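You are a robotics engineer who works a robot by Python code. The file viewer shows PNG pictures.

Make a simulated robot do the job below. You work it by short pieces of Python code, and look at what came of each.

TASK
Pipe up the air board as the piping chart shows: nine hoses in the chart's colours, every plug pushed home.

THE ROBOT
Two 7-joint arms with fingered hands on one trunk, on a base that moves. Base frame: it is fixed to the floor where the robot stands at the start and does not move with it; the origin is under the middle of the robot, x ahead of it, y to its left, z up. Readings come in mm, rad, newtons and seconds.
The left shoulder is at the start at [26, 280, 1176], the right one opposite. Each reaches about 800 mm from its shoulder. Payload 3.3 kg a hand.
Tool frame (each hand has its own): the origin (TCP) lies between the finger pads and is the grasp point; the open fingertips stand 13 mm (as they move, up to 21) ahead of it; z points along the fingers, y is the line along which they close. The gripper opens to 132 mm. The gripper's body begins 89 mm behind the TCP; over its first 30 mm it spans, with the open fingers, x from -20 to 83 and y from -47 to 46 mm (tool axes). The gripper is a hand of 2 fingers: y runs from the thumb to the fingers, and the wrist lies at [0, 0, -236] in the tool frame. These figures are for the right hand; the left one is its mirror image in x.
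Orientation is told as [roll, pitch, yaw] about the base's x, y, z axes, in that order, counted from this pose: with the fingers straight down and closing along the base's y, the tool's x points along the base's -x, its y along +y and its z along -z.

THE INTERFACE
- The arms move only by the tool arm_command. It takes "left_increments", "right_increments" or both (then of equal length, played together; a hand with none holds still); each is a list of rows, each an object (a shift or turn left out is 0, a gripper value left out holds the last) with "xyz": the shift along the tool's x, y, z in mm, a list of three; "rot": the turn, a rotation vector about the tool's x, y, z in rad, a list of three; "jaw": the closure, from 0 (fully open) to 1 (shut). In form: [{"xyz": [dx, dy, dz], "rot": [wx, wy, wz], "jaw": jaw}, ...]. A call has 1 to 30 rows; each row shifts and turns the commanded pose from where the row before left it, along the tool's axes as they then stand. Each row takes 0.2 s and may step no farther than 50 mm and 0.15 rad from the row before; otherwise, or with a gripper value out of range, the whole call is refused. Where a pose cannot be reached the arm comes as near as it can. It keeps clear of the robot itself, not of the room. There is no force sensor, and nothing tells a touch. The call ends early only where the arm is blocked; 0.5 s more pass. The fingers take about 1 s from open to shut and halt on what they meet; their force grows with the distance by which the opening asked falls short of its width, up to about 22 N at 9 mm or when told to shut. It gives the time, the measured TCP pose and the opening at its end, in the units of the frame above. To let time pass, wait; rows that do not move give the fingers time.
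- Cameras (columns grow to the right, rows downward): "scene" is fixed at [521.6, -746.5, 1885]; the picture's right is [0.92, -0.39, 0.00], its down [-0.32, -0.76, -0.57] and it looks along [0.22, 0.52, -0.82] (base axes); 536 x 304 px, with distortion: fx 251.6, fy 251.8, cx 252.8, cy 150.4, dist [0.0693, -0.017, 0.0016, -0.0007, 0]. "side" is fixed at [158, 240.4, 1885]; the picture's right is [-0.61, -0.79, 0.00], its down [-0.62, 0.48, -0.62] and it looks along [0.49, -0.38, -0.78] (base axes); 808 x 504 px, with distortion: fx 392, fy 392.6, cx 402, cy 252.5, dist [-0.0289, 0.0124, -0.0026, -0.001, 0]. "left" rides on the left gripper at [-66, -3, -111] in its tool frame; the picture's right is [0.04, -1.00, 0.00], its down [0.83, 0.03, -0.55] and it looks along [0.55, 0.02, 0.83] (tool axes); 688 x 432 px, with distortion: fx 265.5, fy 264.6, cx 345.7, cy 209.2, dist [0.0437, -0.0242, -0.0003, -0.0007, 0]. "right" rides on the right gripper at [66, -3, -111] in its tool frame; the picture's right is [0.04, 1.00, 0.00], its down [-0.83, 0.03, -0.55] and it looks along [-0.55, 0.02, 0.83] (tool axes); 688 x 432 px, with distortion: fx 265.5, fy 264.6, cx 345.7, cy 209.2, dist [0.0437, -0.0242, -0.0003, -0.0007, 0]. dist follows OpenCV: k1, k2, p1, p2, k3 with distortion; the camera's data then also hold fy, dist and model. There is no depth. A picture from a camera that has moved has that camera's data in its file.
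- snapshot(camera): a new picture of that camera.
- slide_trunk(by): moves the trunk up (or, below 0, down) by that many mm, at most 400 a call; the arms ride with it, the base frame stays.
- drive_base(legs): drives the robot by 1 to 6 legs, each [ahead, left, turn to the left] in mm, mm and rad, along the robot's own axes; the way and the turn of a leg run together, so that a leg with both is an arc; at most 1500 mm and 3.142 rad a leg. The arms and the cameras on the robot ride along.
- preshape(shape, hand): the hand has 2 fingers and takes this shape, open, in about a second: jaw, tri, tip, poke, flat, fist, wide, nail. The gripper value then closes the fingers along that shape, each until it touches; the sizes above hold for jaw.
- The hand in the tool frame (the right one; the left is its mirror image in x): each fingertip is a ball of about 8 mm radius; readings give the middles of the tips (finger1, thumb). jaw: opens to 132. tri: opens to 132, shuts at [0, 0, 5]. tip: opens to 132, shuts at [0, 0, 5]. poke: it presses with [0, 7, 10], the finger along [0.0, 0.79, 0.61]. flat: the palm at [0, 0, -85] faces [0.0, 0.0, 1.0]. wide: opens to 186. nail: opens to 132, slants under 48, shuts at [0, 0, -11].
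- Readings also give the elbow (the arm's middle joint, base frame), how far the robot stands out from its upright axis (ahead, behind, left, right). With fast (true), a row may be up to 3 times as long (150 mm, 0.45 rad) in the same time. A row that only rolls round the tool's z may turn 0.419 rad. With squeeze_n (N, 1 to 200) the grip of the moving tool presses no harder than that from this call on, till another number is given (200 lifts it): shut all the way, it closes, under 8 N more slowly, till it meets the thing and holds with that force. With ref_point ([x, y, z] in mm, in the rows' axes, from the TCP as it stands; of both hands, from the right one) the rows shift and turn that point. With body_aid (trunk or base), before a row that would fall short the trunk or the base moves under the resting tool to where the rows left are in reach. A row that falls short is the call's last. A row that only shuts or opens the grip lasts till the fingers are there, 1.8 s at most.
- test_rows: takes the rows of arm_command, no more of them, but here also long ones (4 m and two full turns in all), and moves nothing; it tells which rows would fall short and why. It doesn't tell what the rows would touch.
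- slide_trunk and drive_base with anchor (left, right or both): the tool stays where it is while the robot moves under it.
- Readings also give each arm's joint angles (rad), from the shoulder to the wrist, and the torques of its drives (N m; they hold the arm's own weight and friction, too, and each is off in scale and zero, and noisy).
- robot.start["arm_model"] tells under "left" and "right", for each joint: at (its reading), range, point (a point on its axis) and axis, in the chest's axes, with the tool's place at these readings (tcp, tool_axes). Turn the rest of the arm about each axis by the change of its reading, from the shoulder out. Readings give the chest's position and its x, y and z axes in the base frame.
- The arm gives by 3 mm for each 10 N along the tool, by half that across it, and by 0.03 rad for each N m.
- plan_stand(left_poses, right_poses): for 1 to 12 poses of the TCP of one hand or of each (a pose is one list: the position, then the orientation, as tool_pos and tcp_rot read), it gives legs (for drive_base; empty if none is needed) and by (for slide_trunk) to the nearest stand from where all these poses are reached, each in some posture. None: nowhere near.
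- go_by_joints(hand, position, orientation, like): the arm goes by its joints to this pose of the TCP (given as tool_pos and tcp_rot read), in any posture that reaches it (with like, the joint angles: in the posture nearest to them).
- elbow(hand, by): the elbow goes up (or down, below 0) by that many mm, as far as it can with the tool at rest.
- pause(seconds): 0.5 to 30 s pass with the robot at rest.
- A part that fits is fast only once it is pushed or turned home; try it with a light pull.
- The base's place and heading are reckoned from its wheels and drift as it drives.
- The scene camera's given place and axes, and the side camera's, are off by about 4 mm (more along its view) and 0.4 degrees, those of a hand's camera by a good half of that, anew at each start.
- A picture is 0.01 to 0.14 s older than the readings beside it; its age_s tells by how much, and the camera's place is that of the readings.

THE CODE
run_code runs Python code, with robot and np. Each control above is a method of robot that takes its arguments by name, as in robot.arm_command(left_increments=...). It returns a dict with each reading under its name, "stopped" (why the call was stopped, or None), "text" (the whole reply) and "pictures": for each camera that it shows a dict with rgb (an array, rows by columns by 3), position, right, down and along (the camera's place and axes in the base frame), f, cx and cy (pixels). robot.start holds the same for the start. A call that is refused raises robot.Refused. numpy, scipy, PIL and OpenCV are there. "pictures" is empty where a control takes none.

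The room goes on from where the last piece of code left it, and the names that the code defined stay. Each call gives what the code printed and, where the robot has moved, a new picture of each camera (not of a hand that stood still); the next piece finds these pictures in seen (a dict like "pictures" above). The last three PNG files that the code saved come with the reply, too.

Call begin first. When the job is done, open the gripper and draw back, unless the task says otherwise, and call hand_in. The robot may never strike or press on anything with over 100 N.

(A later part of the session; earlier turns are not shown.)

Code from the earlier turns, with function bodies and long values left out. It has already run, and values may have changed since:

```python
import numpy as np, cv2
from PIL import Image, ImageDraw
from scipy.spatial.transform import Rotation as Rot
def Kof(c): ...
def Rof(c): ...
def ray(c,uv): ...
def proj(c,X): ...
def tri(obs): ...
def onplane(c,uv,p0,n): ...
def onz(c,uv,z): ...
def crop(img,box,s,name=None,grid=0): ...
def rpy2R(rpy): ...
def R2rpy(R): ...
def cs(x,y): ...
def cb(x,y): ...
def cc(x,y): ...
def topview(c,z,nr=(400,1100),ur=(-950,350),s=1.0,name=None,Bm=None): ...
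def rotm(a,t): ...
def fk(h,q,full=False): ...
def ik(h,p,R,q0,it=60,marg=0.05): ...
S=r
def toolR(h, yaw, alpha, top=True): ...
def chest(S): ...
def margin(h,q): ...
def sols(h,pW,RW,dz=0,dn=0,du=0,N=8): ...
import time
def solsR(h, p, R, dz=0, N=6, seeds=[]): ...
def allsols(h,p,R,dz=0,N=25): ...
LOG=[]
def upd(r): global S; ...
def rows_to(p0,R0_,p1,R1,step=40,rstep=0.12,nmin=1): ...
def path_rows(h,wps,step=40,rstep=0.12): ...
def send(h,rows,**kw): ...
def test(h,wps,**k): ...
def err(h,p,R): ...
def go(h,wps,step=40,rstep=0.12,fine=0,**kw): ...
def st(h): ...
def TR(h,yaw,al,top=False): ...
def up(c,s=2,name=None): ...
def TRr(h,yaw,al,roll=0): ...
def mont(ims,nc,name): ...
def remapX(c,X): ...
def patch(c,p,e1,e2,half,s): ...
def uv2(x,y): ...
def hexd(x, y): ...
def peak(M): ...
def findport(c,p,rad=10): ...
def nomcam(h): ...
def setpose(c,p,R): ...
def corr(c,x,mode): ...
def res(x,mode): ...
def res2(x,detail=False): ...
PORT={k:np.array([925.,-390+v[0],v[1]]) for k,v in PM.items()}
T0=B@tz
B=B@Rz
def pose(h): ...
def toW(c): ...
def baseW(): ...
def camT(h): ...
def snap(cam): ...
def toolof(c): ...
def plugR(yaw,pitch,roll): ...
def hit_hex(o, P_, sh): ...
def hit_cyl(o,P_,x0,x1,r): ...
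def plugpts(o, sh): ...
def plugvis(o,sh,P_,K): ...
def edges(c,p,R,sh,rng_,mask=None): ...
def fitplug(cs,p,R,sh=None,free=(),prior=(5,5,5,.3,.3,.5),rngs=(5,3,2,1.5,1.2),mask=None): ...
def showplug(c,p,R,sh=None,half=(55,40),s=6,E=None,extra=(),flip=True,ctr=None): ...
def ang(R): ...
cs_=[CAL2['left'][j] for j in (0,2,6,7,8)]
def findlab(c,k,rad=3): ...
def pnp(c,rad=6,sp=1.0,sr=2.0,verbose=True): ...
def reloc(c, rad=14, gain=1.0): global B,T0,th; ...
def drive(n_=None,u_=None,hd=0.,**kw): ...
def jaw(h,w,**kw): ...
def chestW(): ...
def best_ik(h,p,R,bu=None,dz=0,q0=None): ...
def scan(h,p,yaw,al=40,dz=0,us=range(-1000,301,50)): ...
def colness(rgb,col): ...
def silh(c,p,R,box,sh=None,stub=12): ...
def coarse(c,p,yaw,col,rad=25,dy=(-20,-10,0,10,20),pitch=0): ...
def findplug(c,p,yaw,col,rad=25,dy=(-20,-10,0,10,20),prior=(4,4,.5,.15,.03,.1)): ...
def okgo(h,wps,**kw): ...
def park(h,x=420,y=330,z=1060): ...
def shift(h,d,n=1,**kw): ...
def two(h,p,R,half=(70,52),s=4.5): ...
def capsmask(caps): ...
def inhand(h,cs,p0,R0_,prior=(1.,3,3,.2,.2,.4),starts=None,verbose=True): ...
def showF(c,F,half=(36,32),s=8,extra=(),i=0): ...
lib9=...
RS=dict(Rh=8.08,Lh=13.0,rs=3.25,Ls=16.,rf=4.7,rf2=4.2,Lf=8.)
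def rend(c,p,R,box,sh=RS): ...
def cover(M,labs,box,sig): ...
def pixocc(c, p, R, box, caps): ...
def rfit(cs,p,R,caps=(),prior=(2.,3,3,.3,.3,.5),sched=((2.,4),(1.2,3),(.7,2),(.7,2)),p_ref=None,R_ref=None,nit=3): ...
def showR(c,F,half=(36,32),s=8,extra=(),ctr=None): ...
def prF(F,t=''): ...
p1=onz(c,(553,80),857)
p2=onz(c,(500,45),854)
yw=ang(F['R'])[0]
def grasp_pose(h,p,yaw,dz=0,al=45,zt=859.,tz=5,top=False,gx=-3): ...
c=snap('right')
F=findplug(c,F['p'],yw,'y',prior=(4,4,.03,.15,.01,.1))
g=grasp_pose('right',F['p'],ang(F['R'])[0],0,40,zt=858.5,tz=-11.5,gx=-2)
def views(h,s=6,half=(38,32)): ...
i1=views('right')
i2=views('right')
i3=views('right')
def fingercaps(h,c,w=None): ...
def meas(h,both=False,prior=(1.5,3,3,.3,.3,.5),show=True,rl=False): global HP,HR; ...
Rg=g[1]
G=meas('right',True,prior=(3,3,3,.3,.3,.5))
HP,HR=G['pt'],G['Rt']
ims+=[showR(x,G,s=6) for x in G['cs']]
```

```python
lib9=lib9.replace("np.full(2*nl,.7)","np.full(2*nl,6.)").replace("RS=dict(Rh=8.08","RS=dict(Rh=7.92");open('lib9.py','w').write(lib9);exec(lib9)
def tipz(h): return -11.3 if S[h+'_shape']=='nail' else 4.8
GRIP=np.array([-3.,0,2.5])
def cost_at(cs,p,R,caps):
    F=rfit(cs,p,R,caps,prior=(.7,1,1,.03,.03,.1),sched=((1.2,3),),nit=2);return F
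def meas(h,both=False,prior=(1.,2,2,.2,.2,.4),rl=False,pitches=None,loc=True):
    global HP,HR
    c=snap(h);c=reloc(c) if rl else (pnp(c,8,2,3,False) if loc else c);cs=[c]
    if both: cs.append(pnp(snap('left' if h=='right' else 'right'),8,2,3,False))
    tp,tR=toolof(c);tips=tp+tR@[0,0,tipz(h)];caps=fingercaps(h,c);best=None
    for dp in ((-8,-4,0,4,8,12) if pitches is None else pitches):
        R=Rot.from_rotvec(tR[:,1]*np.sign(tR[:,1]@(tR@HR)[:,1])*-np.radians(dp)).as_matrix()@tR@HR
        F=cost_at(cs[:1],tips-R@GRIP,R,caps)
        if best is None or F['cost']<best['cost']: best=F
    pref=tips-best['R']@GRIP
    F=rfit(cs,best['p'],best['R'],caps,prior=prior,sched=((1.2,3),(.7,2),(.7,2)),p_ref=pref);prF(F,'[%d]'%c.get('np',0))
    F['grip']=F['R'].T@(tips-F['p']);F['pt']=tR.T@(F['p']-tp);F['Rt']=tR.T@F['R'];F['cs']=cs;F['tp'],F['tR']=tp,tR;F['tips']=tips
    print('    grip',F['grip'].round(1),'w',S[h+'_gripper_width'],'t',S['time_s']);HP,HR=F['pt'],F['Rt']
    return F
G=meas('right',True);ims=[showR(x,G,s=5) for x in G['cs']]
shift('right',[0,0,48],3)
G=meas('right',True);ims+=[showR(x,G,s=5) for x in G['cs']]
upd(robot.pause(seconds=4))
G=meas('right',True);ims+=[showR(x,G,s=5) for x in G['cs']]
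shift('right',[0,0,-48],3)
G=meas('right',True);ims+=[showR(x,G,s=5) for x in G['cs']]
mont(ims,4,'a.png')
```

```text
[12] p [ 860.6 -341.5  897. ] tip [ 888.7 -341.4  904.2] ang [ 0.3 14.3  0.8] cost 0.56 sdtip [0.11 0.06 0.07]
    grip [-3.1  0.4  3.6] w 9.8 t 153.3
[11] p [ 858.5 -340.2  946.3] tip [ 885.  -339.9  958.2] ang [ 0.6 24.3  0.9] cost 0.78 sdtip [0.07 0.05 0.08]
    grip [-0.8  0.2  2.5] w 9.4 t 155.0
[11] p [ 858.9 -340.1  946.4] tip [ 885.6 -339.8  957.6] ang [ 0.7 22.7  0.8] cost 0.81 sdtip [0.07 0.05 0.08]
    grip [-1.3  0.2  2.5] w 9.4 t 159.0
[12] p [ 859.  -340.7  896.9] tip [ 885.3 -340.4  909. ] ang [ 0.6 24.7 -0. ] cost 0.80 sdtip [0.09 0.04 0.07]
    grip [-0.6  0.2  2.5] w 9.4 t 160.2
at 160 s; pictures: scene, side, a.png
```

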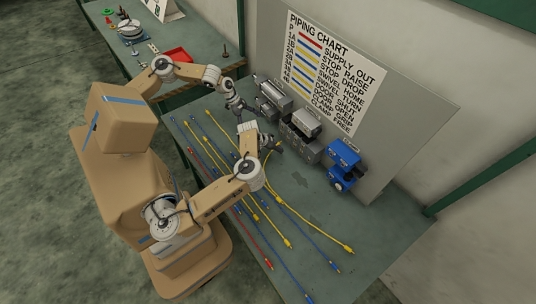

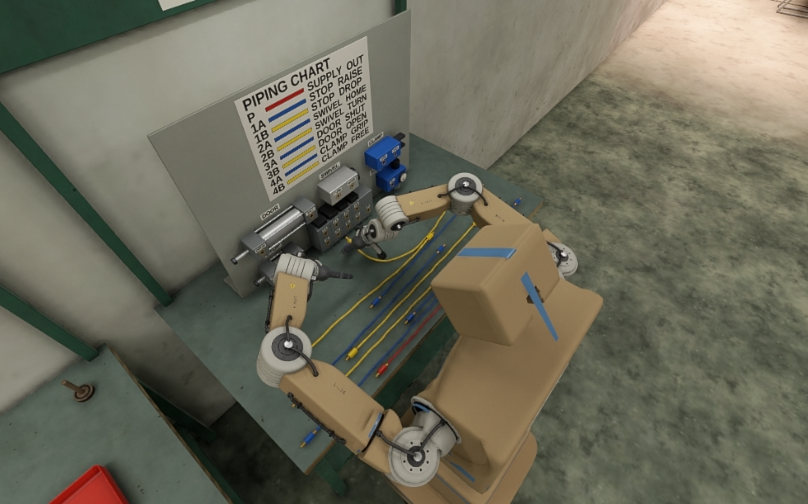

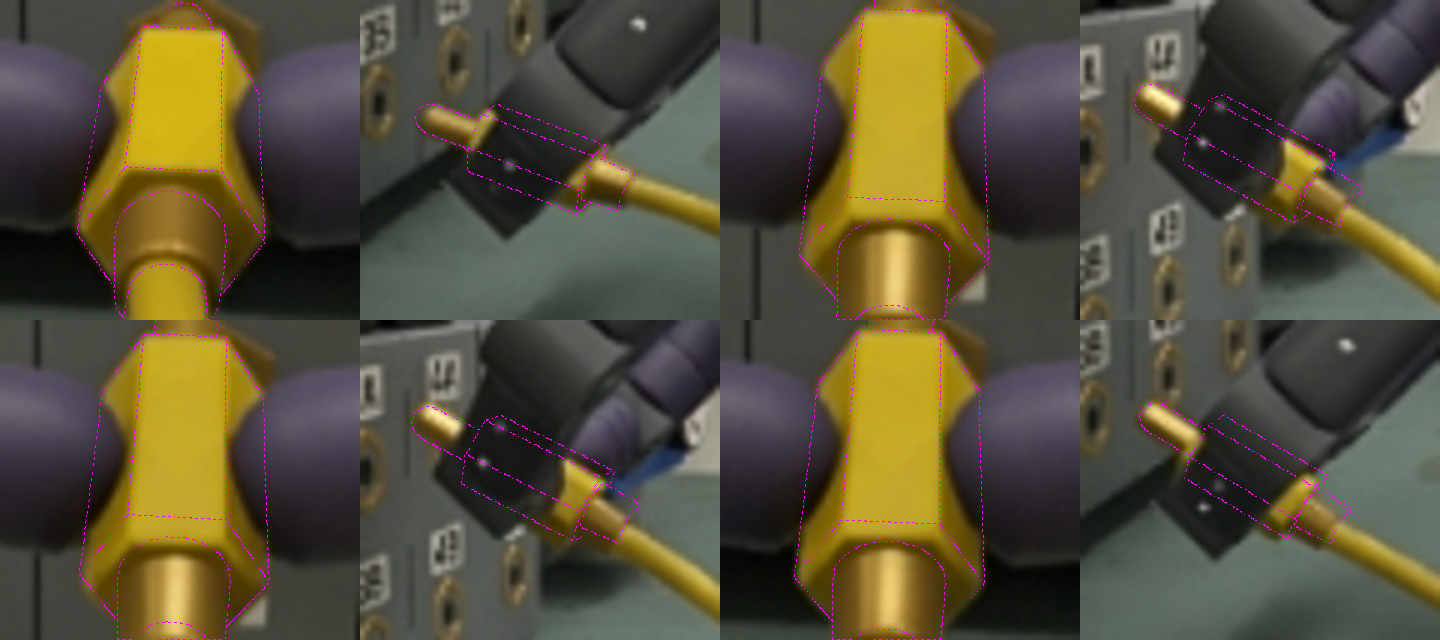

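```python
lib9=lib9.replace("d['w']=d['w0']/(1+(r**2).sum(1)/16**2)","d['w']=d['w0']/(1+(r**2).sum(1)/(28 if sig<.8 else 45)**2)").replace("np.log(1+(r**2).sum(1)/16**2)","np.log(1+(r**2).sum(1)/25**2)")
open('lib9.py','w').write(lib9);exec(lib9)
c,cl=G['cs'];caps=fingercaps('right',c);tips=G['tips']
for pt in (16,20,24,28,32,36):
    R=plugR(0,np.radians(pt),0);F=rfit([c],tips-R@GRIP,R,caps,prior=(1.5,2,2,.2,.2,.4),sched=((2,4),(1.2,3),(.7,2),(.7,2)));prF(F,str(pt));print('    ',F['R'].T@(tips-F['p']))
F2=rfit([c,cl],F['p'],F['R'],caps,prior=(1.5,2,2,.2,.2,.4),sched=((1.2,3),(.7,2),(.7,2)));prF(F2);print('    ',F2['R'].T@(tips-F2['p']))
d=F['D'][0];W=np.zeros(d['sel'].shape);W[d['sel']]=d['w'];Rr=np.zeros(d['sel'].shape+(3,));Rr[d['sel']]=d['r']
big=lambda a:Image.fromarray(np.clip(a,0,255).astype(np.uint8)).resize((a.shape[1]*6,a.shape[0]*6),0).rotate(180).convert('RGB')
mont([showR(c,F,half=(36,40),s=6),showR(cl,F,half=(36,40),s=6),big(W*255),big(Rr*2+128),showR(c,F2,half=(36,40),s=6),showR(cl,F2,half=(36,40),s=6)],3,'a.png')
```

```text
16 p [ 854.8 -340.7  898.3] tip [ 882.  -340.5  908.2] ang [ 0.4 19.8  0.5] cost 0.56 sdtip [0.11 0.04 0.07]
     [ 2.67  0.24 -0.37]
20 p [ 858.6 -340.7  897. ] tip [ 885.  -340.4  909. ] ang [ 0.6 24.4  0. ] cost 0.46 sdtip [0.12 0.04 0.08]
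     [-0.31  0.23  2.2 ]
24 p [ 858.9 -340.7  896.8] tip [ 885.1 -340.4  909.3] ang [ 0.6 25.4 -0.2] cost 0.42 sdtip [0.12 0.04 0.08]
     [-0.45  0.23  2.51]
28 p [ 860.7 -340.6  896.1] tip [ 886.1 -340.4  910.1] ang [ 0.5 28.9 -0.1] cost 0.29 sdtip [0.09 0.04 0.07]
     [-1.53  0.19  4.06]
32 p [ 860.8 -340.6  896.1] tip [ 886.2 -340.4  910.1] ang [ 0.6 29.  -0.1] cost 0.29 sdtip [0.09 0.04 0.07]
     [-1.59  0.18  4.11]
36 p [ 860.9 -340.6  896. ] tip [ 886.3 -340.4  910.1] ang [ 0.5 29.1 -0.1] cost 0.29 sdtip [0.09 0.04 0.07]
     [-1.7   0.18  4.22]
 p [ 860.6 -340.6  896.1] tip [ 886.  -340.4  910.1] ang [ 0.5 28.9 -0.1] cost 0.34 sdtip [0.06 0.04 0.06]
     [-1.47  0.19  3.98]
at 160 s; pictures: a.png
```

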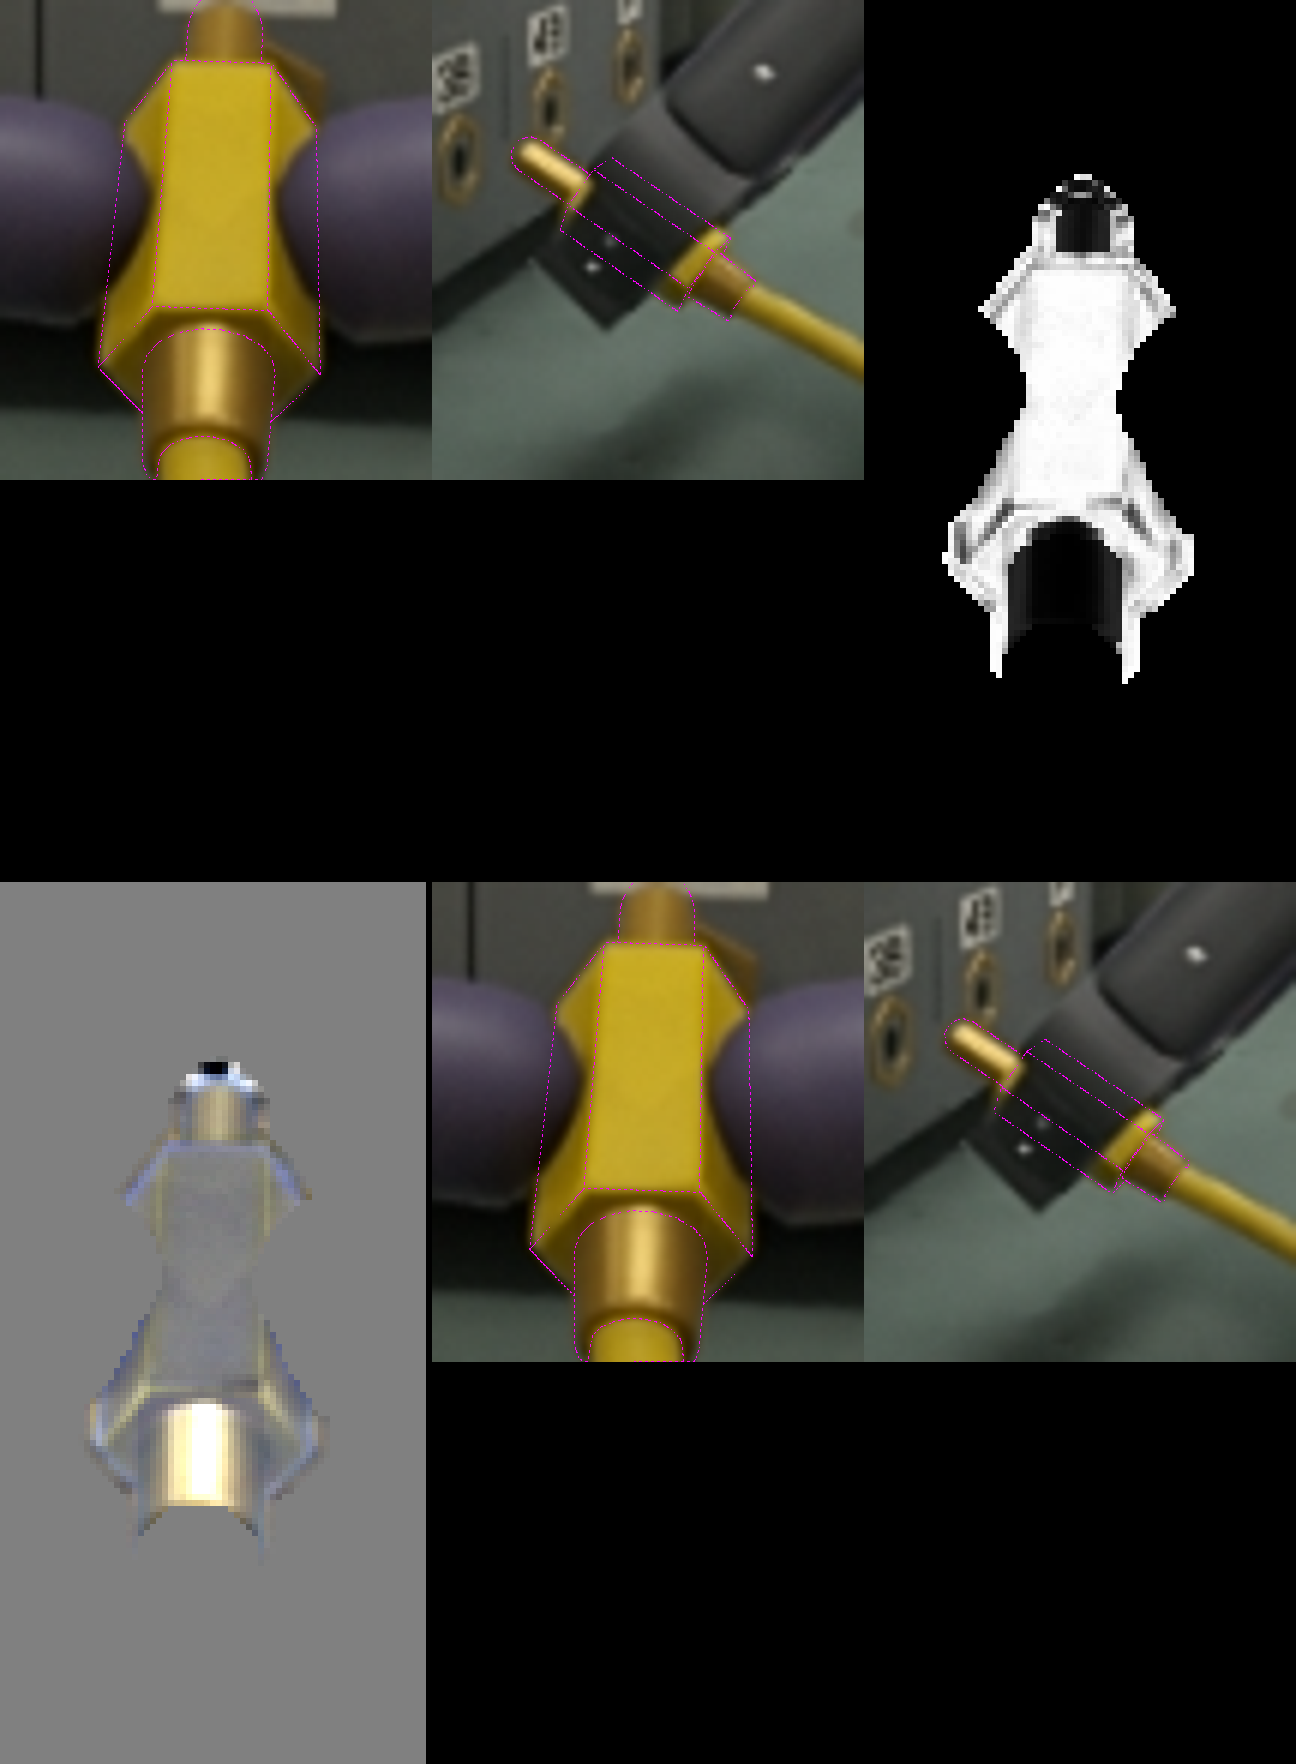

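```python
park('left',470,300,1040)
go('right',[((835,-320,875),TR('right',25,40)),((825,-270,862),TR('right',55,40))],step=15,rstep=0.1)
shift('right',[0,0,-8],2);st('right');jaw('right',30);shift('right',[-10,-10,70],3)
def best_sol(h,p,R,bu=None,dz=0,N=10,zmin=975):
    cp,cR=chestW();cp=cp+[0,0 if bu is None else bu-baseW()[1],dz]
    pc=cR.T@(np.array(p,float)-cp);Rc=cR.T@R;out=[]
    seeds=[[1.6,.7,-1.9,1.5,-.5,.6,2.5],[.9,.3,-.4,1.4,-.6,-1,2.4],[1.8,.46,-2.07,1.37,-.67,-.43,-2.3],[1.2,.9,-1.2,1.9,-.8,.3,2.5],[1.5,.3,-1.6,1,-.3,.3,2.8],[2,.6,-2.3,1.5,-.3,0,-2.8]]
    for q0 in seeds:
        q,e=ik(h,pc,Rc,q0,it=40,marg=0.06)
        if e<5e-3:
            el=cR@fk(h,q,True)[2][3]+cp
            if el[2]>zmin and q[3]>.35: out.append((q,el))
    return out
b=baseW();t=time.time()
for dz in(0,70):
  print('dz',dz,'y:',list(range(100,-551,-100)))
  for nm,x,z,yaw in [('ins B',655,892,0),('ins up',655,1048,0),('pre',570,900,0),('45',500,900,45),('pk 260',260,860,90),('pk 380',380,860,90),('pk 460',460,860,90),('pk 540',540,860,90)]:
    s=''
    for y in range(100,-551,-100):
        o=best_sol('right',(b[0]+x,b[1]+y,z),TR('right',yaw,70,True),dz=dz)
        s+=' %s%s '%('+' if any(q[6]>0 for q,_ in o) else '.','-' if any(q[6]<0 for q,_ in o) else '.')
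    print('  %-7s'%nm,s)
print(time.time()-t)
```

```text
right p [ 824.1 -268.8  855.8] yaw 55.3 alpha 40.2 roll 0.1 w 9.4 q [ 1.76  0.34 -1.9   1.34 -0.61  0.11  0.15] elb [ 573. -558. 1136.]
dz 0 y: [100, 0, -100, -200, -300, -400, -500]
  ins B    ..  +-  +-  +-  +-  +-  +- 
  ins up   ..  +-  +-  +-  +-  +-  +- 
  pre      +-  +-  +-  +-  +-  +.  +. 
  45       +-  +-  +.  +.  +.  +.  +- 
  pk 260   +.  +.  +.  +.  +.  +.  +. 
  pk 380   +.  +.  +.  +.  +.  +-  .. 
  pk 460   +-  +.  +.  +.  +-  ..  .. 
  pk 540   +.  +-  +-  +.  ..  ..  .. 
dz 70 y: [100, 0, -100, -200, -300, -400, -500]
  ins B    ..  +-  +-  +-  +-  +-  +- 
  ins up   ..  +-  +-  +-  +-  +-  +- 
  pre      ..  +-  +-  +-  +.  +.  +. 
  45       +-  +.  +.  +.  +.  +.  +- 
  pk 260   +.  +.  +.  +.  +.  +-  +. 
  pk 380   +.  +.  +.  +.  +.  +.  .. 
  pk 460   +-  +.  +.  +-  +.  ..  .. 
  pk 540   ..  ..  ..  ..  ..  ..  .. 
13.855882167816162
at 170 s; pictures: scene, right, left, side
```

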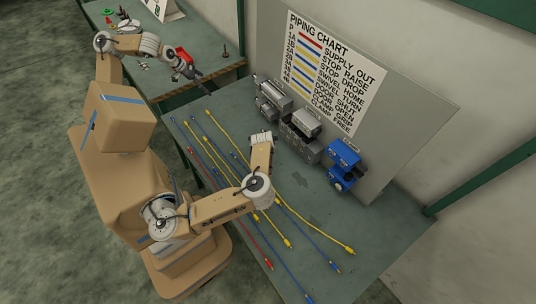

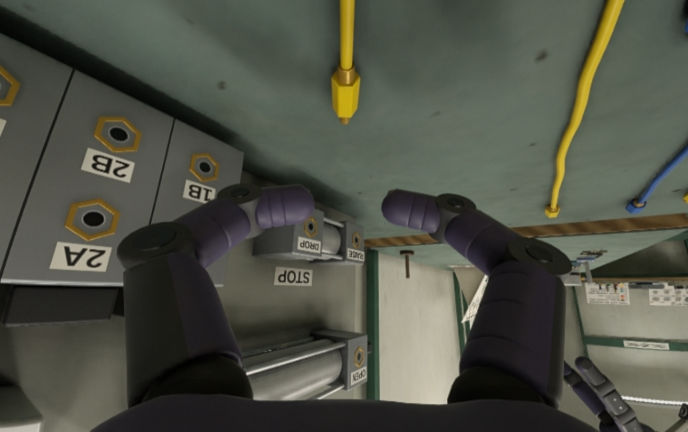

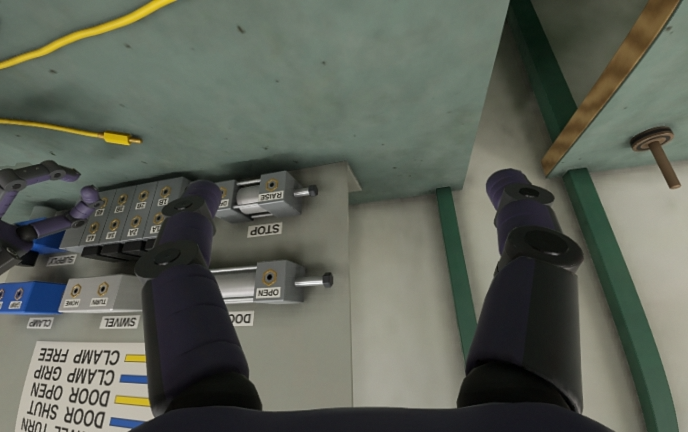

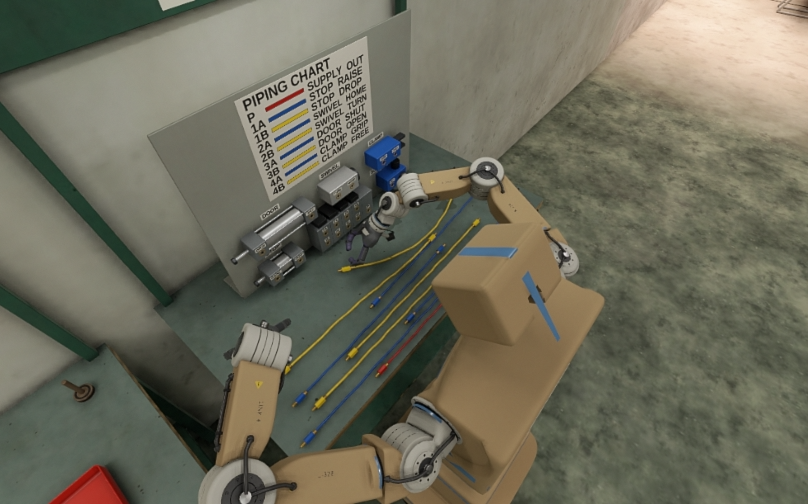

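```python
c=reloc(snap('right'));F=findplug(c,(820,-272,857),55,'y',prior=(4,4,.03,.15,.01,.1))
go('right',[((720,-400,1010),TR('right',45,45))]);upd(robot.preshape(shape='jaw',hand='right'));jaw('right',30)
ALT=67
for p_,y_ in[((720,-400,1000),45),((820,-272,860),55),((905,-342,892),0),((905,-370,1048),0)]:
    print(p_)
    for q,el in best_sol('right',p_,TR('right',y_,ALT,True),zmin=900): print('   ',q,el.round())
def toBase(p,R): return [float(a) for a in B@np.array(p,float)+T0],[float(a) for a in R2rpy(B@R)]
def gj(h,p,R,like):
    P_,O_=toBase(p,R);r=upd(robot.go_by_joints(hand=h,position=P_,orientation=O_,like=[float(a) for a in like]));st(h);return r
```

```text
pnp right 8 d [-0.4 -1.1 -0.5  0.8 -5.9 -0.1] rms 0.03
plug sc 0.94 [ 822.9 -273.2  857. ] [55.7  0.1  0. ] med 0.17 inl 66/82
(720, -400, 1000)
    [ 2.32  1.12 -2.38  2.27 -0.13 -0.19 -2.94] [ 407. -753. 1179.]
    [ 2.32  1.12 -2.38  2.27 -0.12 -0.19 -2.94] [ 407. -753. 1180.]
(820, -272, 860)
    [ 1.34  0.62 -1.62  1.54 -0.18 -0.03  2.9 ] [ 526. -645. 1030.]
    [ 1.79  0.4  -2.5   1.52  0.44 -0.08 -2.91] [ 558. -598. 1124.]
    [ 1.08  0.58 -1.16  1.52 -0.47 -0.09  2.68] [ 509. -637.  979.]
    [ 1.3   0.62 -1.56  1.54 -0.21 -0.04  2.88] [ 523. -645. 1023.]
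    [ 1.79  0.4  -2.5   1.52  0.44 -0.08 -2.91] [ 558. -598. 1124.]
(905, -342, 892)
    [ 1.12  0.32 -1.25  1.49  0.02 -1.15  2.82] [ 536. -566.  972.]
    [ 0.97  0.24 -1.09  1.49  0.28 -1.13  2.42] [ 519. -546.  938.]
    [ 1.74  0.19 -2.03  1.44 -0.65 -0.93 -2.11] [ 574. -530. 1122.]
    [ 1.14  0.33 -1.28  1.49 -0.02 -1.15  2.88] [ 538. -567.  977.]
    [ 1.16  0.33 -1.3   1.49 -0.06 -1.15  2.94] [ 540. -569.  983.]
    [ 1.73  0.19 -2.02  1.44 -0.65 -0.94 -2.12] [ 574. -531. 1121.]
(905, -370, 1048)
    [ 1.19  0.19 -0.58  1.57 -0.79 -1.38  2.94] [ 555. -538. 1003.]
    [ 1.12  0.15 -0.55  1.61 -0.49 -1.41  2.62] [ 548. -530.  983.]
    [ 2.07  0.29 -1.89  1.54 -0.97 -0.67 -1.99] [ 547. -557. 1218.]
    [ 1.18  0.18 -0.57  1.57 -0.76 -1.38  2.9 ] [ 554. -537. 1000.]
    [ 1.19  0.19 -0.58  1.57 -0.79 -1.38  2.94] [ 555. -538. 1003.]
    [ 2.15  0.25 -2.03  1.55 -0.91 -0.61 -1.9 ] [ 540. -547. 1237.]
at 175 s; pictures: scene, right, side
```

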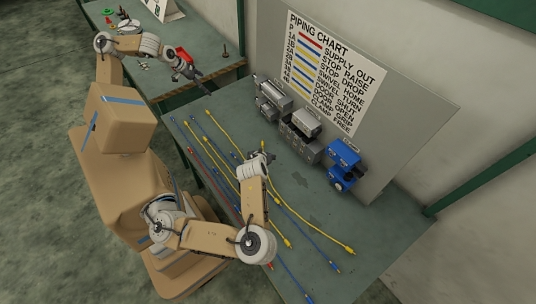

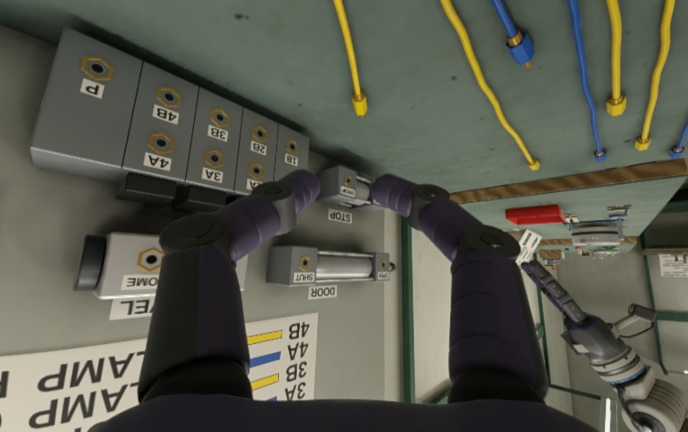

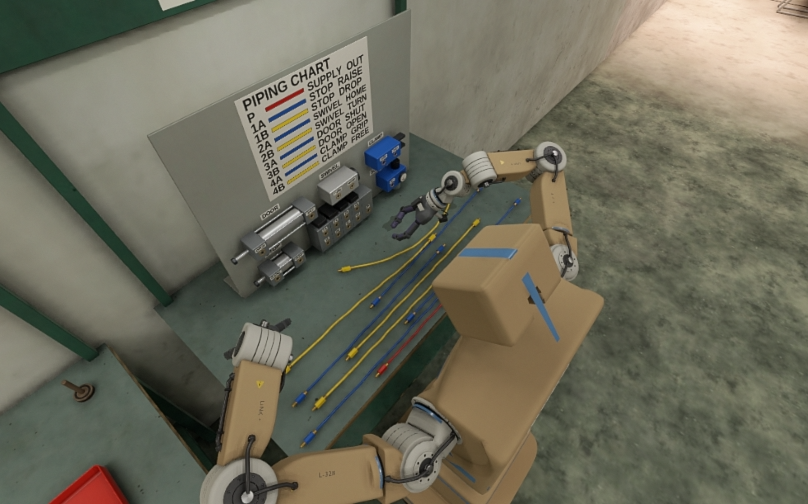

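```python
upd(robot.slide_trunk(by=50))
pp,RR=(770,-340,980),TR('right',55,60,True)
o=[s for s in best_sol('right',pp,RR) if s[0][6]>0];print(o)
gj('right',pp,RR,o[0][0])
g=grasp_pose('right',F['p'],55.7,40,ALT,top=True)
okgo('right',[g],fine=1);st('right')
c=snap('right');F=findplug(c,F['p'],55.7,'y',prior=(4,4,.03,.15,.01,.1));showplug(c,F['p'],F['R'],half=(100,75),s=4,flip=False).save('a.png')
```

```text
[(array([ 1.14,  0.79, -0.93,  1.83, -0.87, -0.13,  2.94]), array([ 484.48, -692.1 , 1069.57])), (array([ 0.86,  0.46, -0.28,  1.76, -1.39, -0.36,  2.75]), array([ 491.84, -623.79,  994.05])), (array([ 1.14,  0.79, -0.93,  1.83, -0.87, -0.13,  2.94]), array([ 484.53, -692.05, 1069.55])), (array([ 1.14,  0.79, -0.93,  1.83, -0.87, -0.13,  2.94]), array([ 484.51, -692.09, 1069.6 ]))]
right p [ 770.2 -341.8  980.4] yaw 55.1 alpha 60.2 roll -0.2 w 29.4 q [ 1.11  0.79 -0.88  1.85 -0.91 -0.14  2.94] elb [ 488. -680. 1066.]
right p [ 818.8 -278.6  901.8] yaw 55.9 alpha 67.2 roll -0.3 w 29.5 q [ 0.94  0.54 -0.95  1.49 -0.59 -0.09  2.56] elb [ 499. -619. 1006.]
plug sc 0.93 [ 822.  -273.1  857. ] [55.2 -0.4  1.2] med 0.17 inl 72/91
at 181 s; pictures: scene, right, left, side, a.png
```

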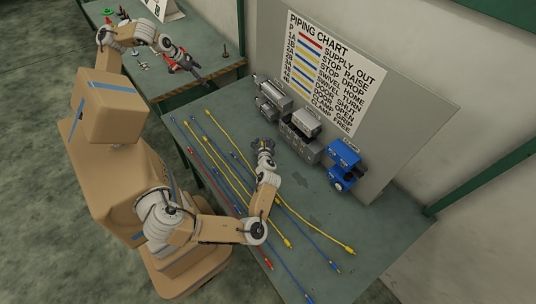

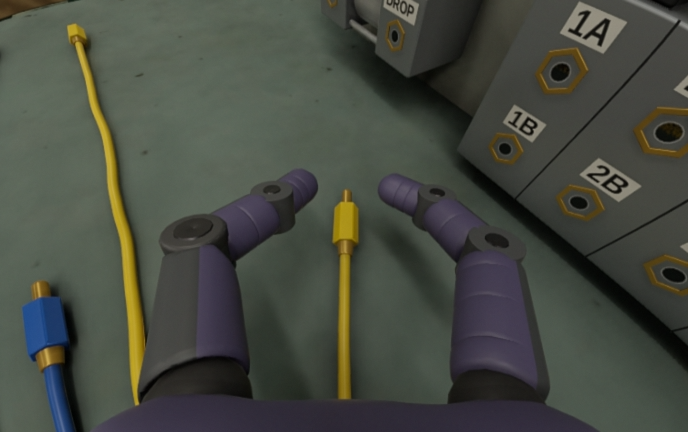

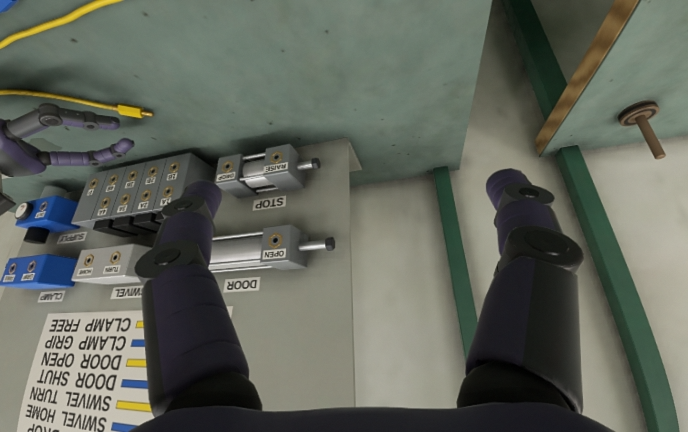

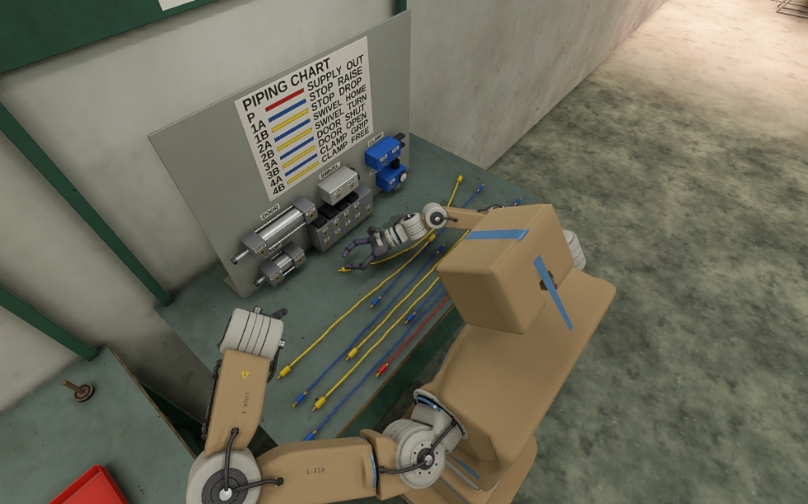

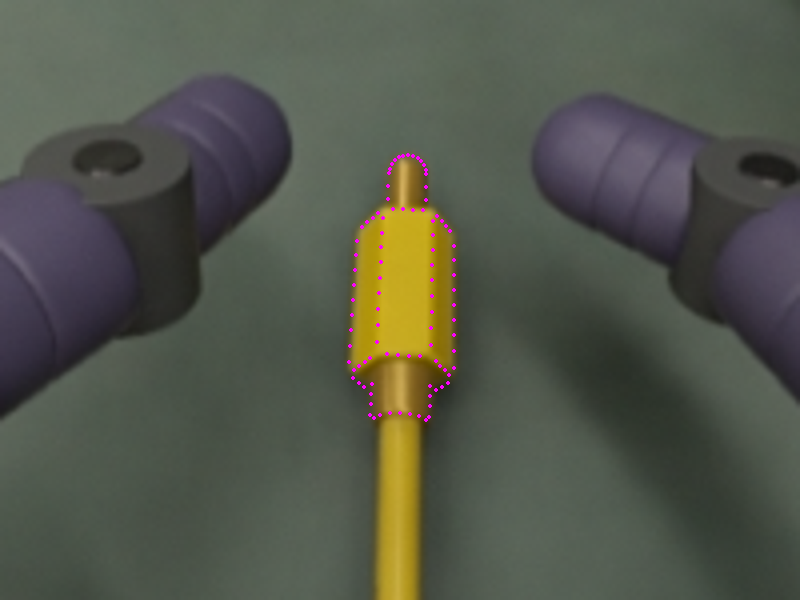

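```python
def up_(im,c): return im.rotate(180) if c['down'][2]<0 else im
_showR=showR
def showR2(c,F,**k): return up_(_showR(c,F,**k),c)
def meas(h,both=False,prior=(1.2,2,1.5,.2,.2,.4),rl=False,pitches=(-6,0,6,12),loc=True,quiet=False):
    global HP,HR
    c=snap(h);c=reloc(c) if rl else (pnp(c,8,2,3,False) if loc else c);cs=[c]
    if both: cs.append(pnp(snap('left' if h=='right' else 'right'),8,2,3,False))
    tp,tR=toolof(c);tips=tp+tR@[0,0,tipz(h)];caps=fingercaps(h,c);L=[];Rp=tR@HR;gr=Rp.T@(tips-(tp+tR@HP))
    for dp in pitches:
        R=Rot.from_rotvec(tR[:,1]*np.sign(tR[:,1]@Rp[:,1]+1e-9)*-np.radians(dp)).as_matrix()@Rp
        L.append(rfit(cs[:1],tips-R@gr,R,caps,prior=prior,sched=((1.6,4),(1.,3),(.7,2)),nit=2))
    best=min(L,key=lambda F:F['cost'])
    F=rfit(cs,best['p'],best['R'],caps,prior=prior,sched=((1.,3),(.7,2),(.7,2)),p_ref=tips-best['R']@gr)
    F['grip']=F['R'].T@(tips-F['p']);F['pt']=tR.T@(F['p']-tp);F['Rt']=tR.T@F['R'];F['cs']=cs;F['tp'],F['tR']=tp,tR;F['tips']=tips
    if not quiet: print('[%d]'%c.get('np',0),'tip',F['tip'].round(1),'ang',ang(F['R']).round(1),'cost %.2f'%F['cost'],'grip',F['grip'].round(1),'w',S[h+'_gripper_width'])
    HP,HR=F['pt'],F['Rt'];return F
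jaw('right',24)
g=grasp_pose('right',F['p'],ang(F['R'])[0],0,ALT,zt=857.5,top=True,gx=-3)
go('right',[(g[0]+[0,0,10],g[1])],fine=1);go('right',[g],step=5);st('right');print(g[0])
cl=snap('left');m=proj(cl,pose('right')[0]);
send('right',[{'jaw':1.0}],squeeze_n=8);upd(robot.pause(seconds=.5));print(S['right_gripper_width'])
send('right',[{'jaw':1.0}],squeeze_n=200);upd(robot.pause(seconds=.5));st('right')
HP=g[1].T@(F['p']-g[0]);HR=g[1].T@F['R']
G=meas('right',pitches=(0,));ims=[showR2(G['cs'][0],G,s=6,half=(36,45))]
for dz in(20,30):
    shift('right',[0,0,dz],3);G=meas('right');ims+=[showR2(G['cs'][0],G,s=6,half=(36,45))]
mont(ims,3,'a.png')
```

```text
right p [ 816.3 -279.1  862.9] yaw 55.2 alpha 67.2 roll -0.3 w 23.8 q [ 0.89  0.52 -1.    1.42 -0.5  -0.05  2.48] elb [ 493. -612.  989.]
[ 817.71 -279.34  859.45]
10.0
right p [ 816.8 -278.7  862.5] yaw 55.2 alpha 67.0 roll -0.3 w 9.3 q [ 0.89  0.52 -1.    1.42 -0.5  -0.05  2.48] elb [ 493. -610.  994.]
[3] tip [ 837.8 -245.7  857.4] ang [56.9  2.9  0.5] cost 0.19 grip [-4.8  0.2  4.6] w 9.3
[5] tip [ 837.  -245.2  876.2] ang [57.3  3.9  0.6] cost 0.18 grip [-4.9 -0.1  5.1] w 10.3
[10] tip [ 836.9 -245.6  907.5] ang [57.6  4.4  0.3] cost 0.20 grip [-4.2 -0.1  4.2] w 10.3
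at 188 s; pictures: scene, right, side, a.png
```

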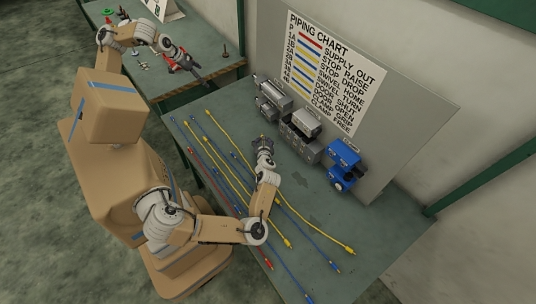

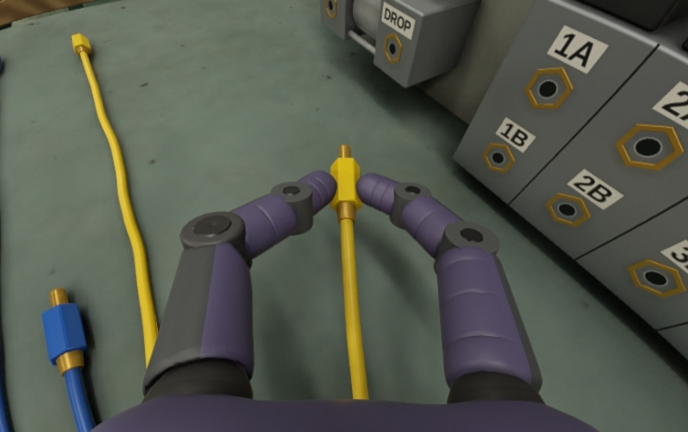

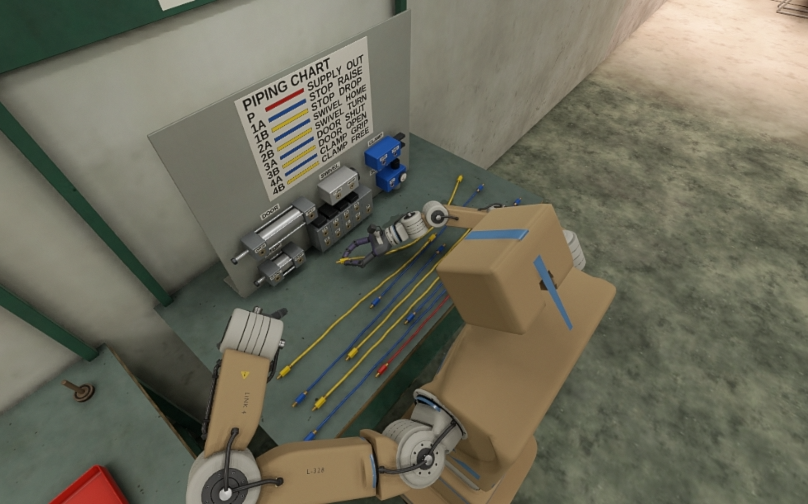

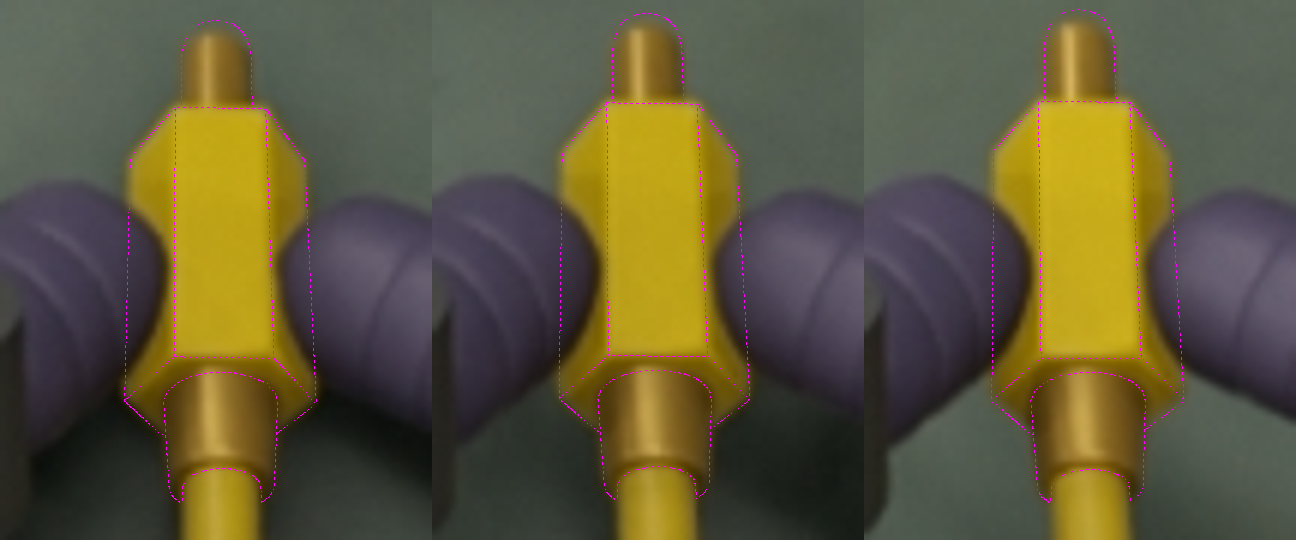

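```python
hov=[x for x in LOG if x['cam']=='right'][-4]
import itertools
def shapecost(sets):
    tot=0
    for cs,p,R,pr in sets:
        f=rfit(cs,p,R,prior=pr,sched=((.7,2),),nit=3);tot+=f['cost']
    return tot
sets=[([hov],F['p'],plugR(np.radians(ang(F['R'])[0]),0,0),(3,3,.02,.1,.002,.02)),(cs_[1:],np.array([812.5,-94,857.1]),plugR(np.radians(85.9),0,0),(3,3,3,.1,.002,.02))]
RS.update(Rh=8.0,Lh=13.3,Ls=15.5)
for rep in range(2):
  for k,vals in (('Lh',(13,13.25,13.5,13.75,14)),('Rh',(7.7,7.85,8.,8.15)),('Ls',(14,14.5,15,15.5,16)),('rf',(4.4,4.7,5.0,5.3)),('rf2',(3.7,4.,4.3)),('Lf',(7,7.5,8,8.5)),('rs',(2.9,3.1,3.3))):
    cs2=[]
    for v in vals: RS[k]=v;cs2.append(shapecost(sets))
    RS[k]=vals[int(np.argmin(cs2))]
    if rep: print(k,dict(zip(vals,np.round(cs2,3).tolist())))
print(RS)
f=rfit([hov],F['p'],F['R'],prior=(3,3,3,.2,.2,.3),sched=((1,3),(.7,2),(.7,2)));prF(f,'hover free')
f2=rfit(cs_[1:],sets[1][1],sets[1][2],prior=(3,3,3,.2,.2,.3),sched=((1,3),(.7,2),(.7,2)));prF(f2,'multi')
G=meas('right')
mont([showR2(hov,f,s=6,half=(36,45)),showR2(cs_[1],f2,s=6,half=(62,45)),showR2(G['cs'][0],G,s=6,half=(36,45))],2,'a.png')
```

```text
Lh {13: 0.464, 13.25: 0.44, 13.5: 0.451, 13.75: 0.487, 14: 0.543}
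Rh {7.7: 0.471, 7.85: 0.44, 8.0: 0.458, 8.15: 0.516}
Ls {14: 0.466, 14.5: 0.456, 15: 0.444, 15.5: 0.44, 16: 0.442}
rf {4.4: 0.443, 4.7: 0.44, 5.0: 0.441, 5.3: 0.443}
rf2 {3.7: 0.44, 4.0: 0.44, 4.3: 0.441}
Lf {7: 0.44, 7.5: 0.443, 8: 0.446, 8.5: 0.451}
rs {2.9: 0.445, 3.1: 0.44, 3.3: 0.441}
{'Rh': 7.85, 'Lh': 13.25, 'rs': 3.1, 'Ls': 15.5, 'rf': 4.7, 'rf2': 4.0, 'Lf': 7}
hover free p [ 822.7 -272.3  855.7] tip [ 839.2 -248.4  856.9] ang [55.4  2.4  1.3] cost 0.18 sdtip [0.09 0.05 0.13]
multi p [812.3 -93.9 857.4] tip [813.9 -64.9 857.9] ang [86.8  1.  -0.5] cost 0.24 sdtip [0.02 0.03 0.04]
[10] tip [ 836.7 -245.9  907.1] ang [57.6  2.9  0.3] cost 0.23 grip [-4.  -0.1  3.7] w 10.3
at 188 s; pictures: a.png
```

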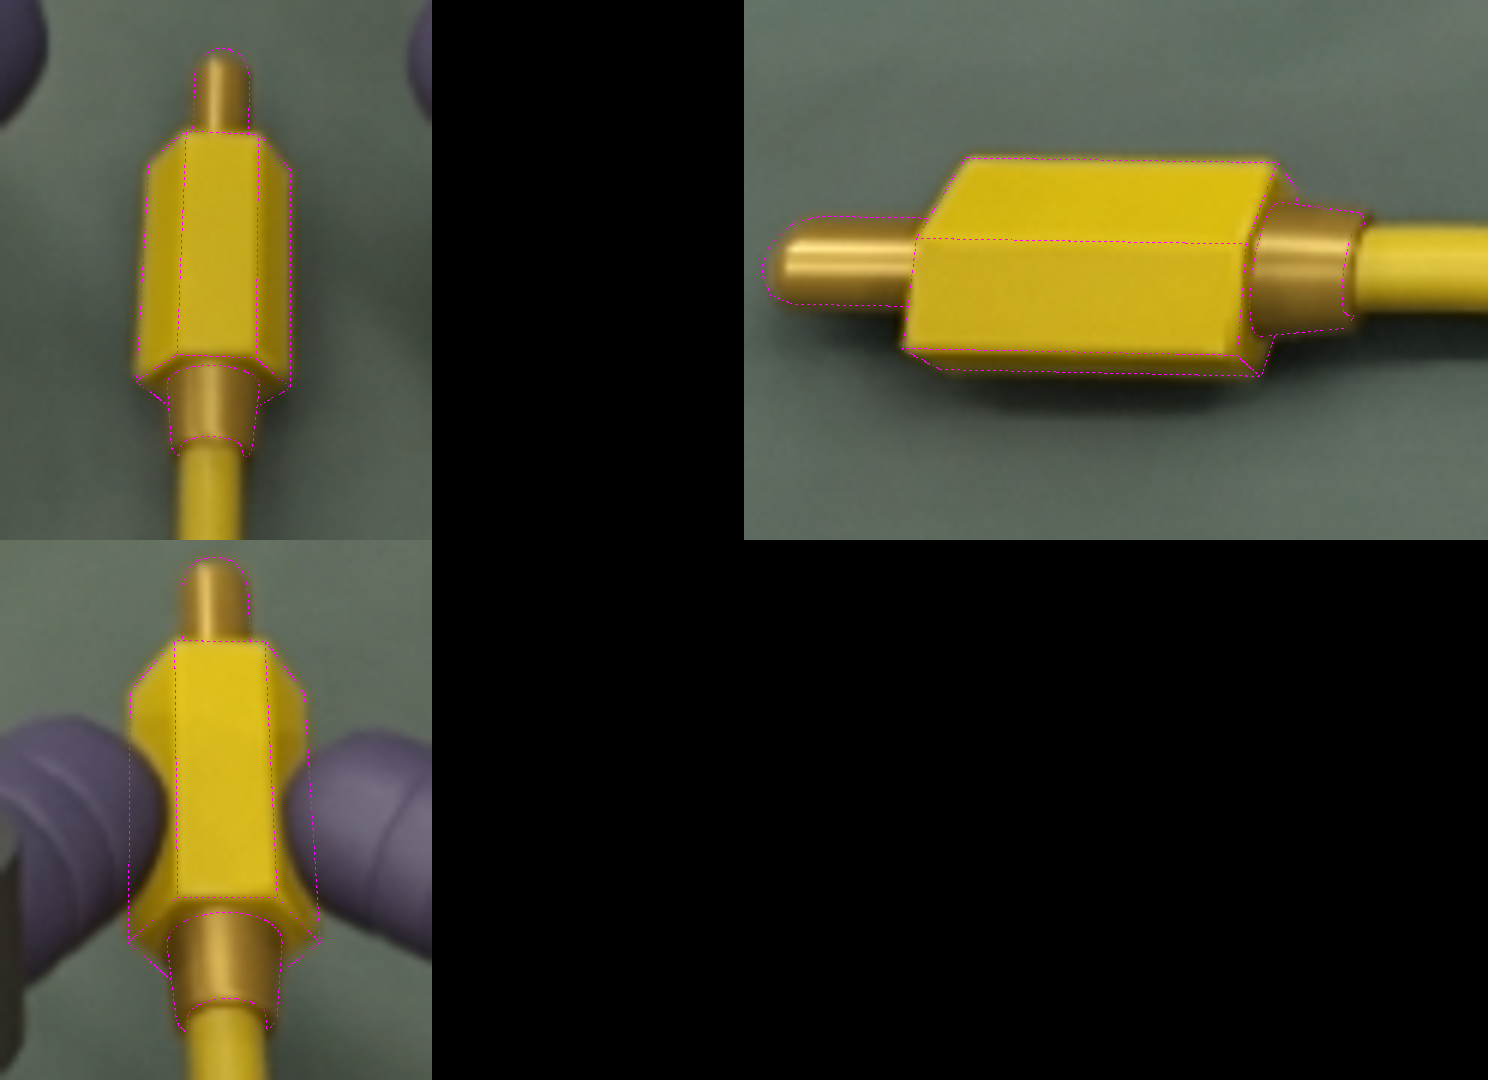

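```python
RS.update(Rh=7.9,Lh=13.4,Ls=15.3,Lf=8)
def tool_for(tip,Rp):
    # tool pose that puts the held plug's tip at tip with orientation Rp
    R=Rp@HR.T;return np.array(tip,float)-29*Rp[:,0]-R@HP,R
def level(h,yaw=0,pitch=0):
    # plug orientation with the given heading, hand kept unrolled
    best=None
    for ro in np.radians(np.arange(-180,180,1.)):
        Rp=plugR(np.radians(yaw),np.radians(pitch),ro);R=Rp@HR.T;sc=abs(R[2,1])+(0 if R[2,2]<0.05 and (R[2,0]>0)==(h=='right') else 9)
        if best is None or sc<best[0]: best=(sc,Rp)
    return best[1]
w1=tool_for((860,-300,900),level('right',30,2));w2=tool_for((895,-342,892),level('right',0,0))
okgo('right',[w1,w2],step=15,rstep=.1);st('right')
G=meas('right',rl=True)
okgo('left',[((815,-190,940),TR('left',-62,35))])
G=meas('right',True);mont([showR2(x,G,s=6,half=(55,50),extra=[PORT['2B']],ctr=G['tip']) for x in G['cs']],2,'a.png')
```

```text
right p [ 858.4 -342.5  899. ] yaw -2.4 alpha 64.1 roll 0.5 w 9.4 q [ 0.96  0.32 -1.34  1.62  0.45 -1.27  2.5 ] elb [ 517. -552.  991.]
pnp right 15 d [ 1.6  1.1  0.5 -0.2  2.1  1.1] rms 0.05
[15] tip [ 895.8 -341.   891.9] ang [ 1.4  2.4 -0.6] cost 0.20 grip [-4.5  0.1  5.7] w 9.4
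[15] tip [ 895.  -341.3  893.4] ang [ 1.9  6.  -1.4] cost 0.34 grip [-3.4 -0.4  6.4] w 9.5
at 194 s; pictures: scene, right, left, side, a.png
```

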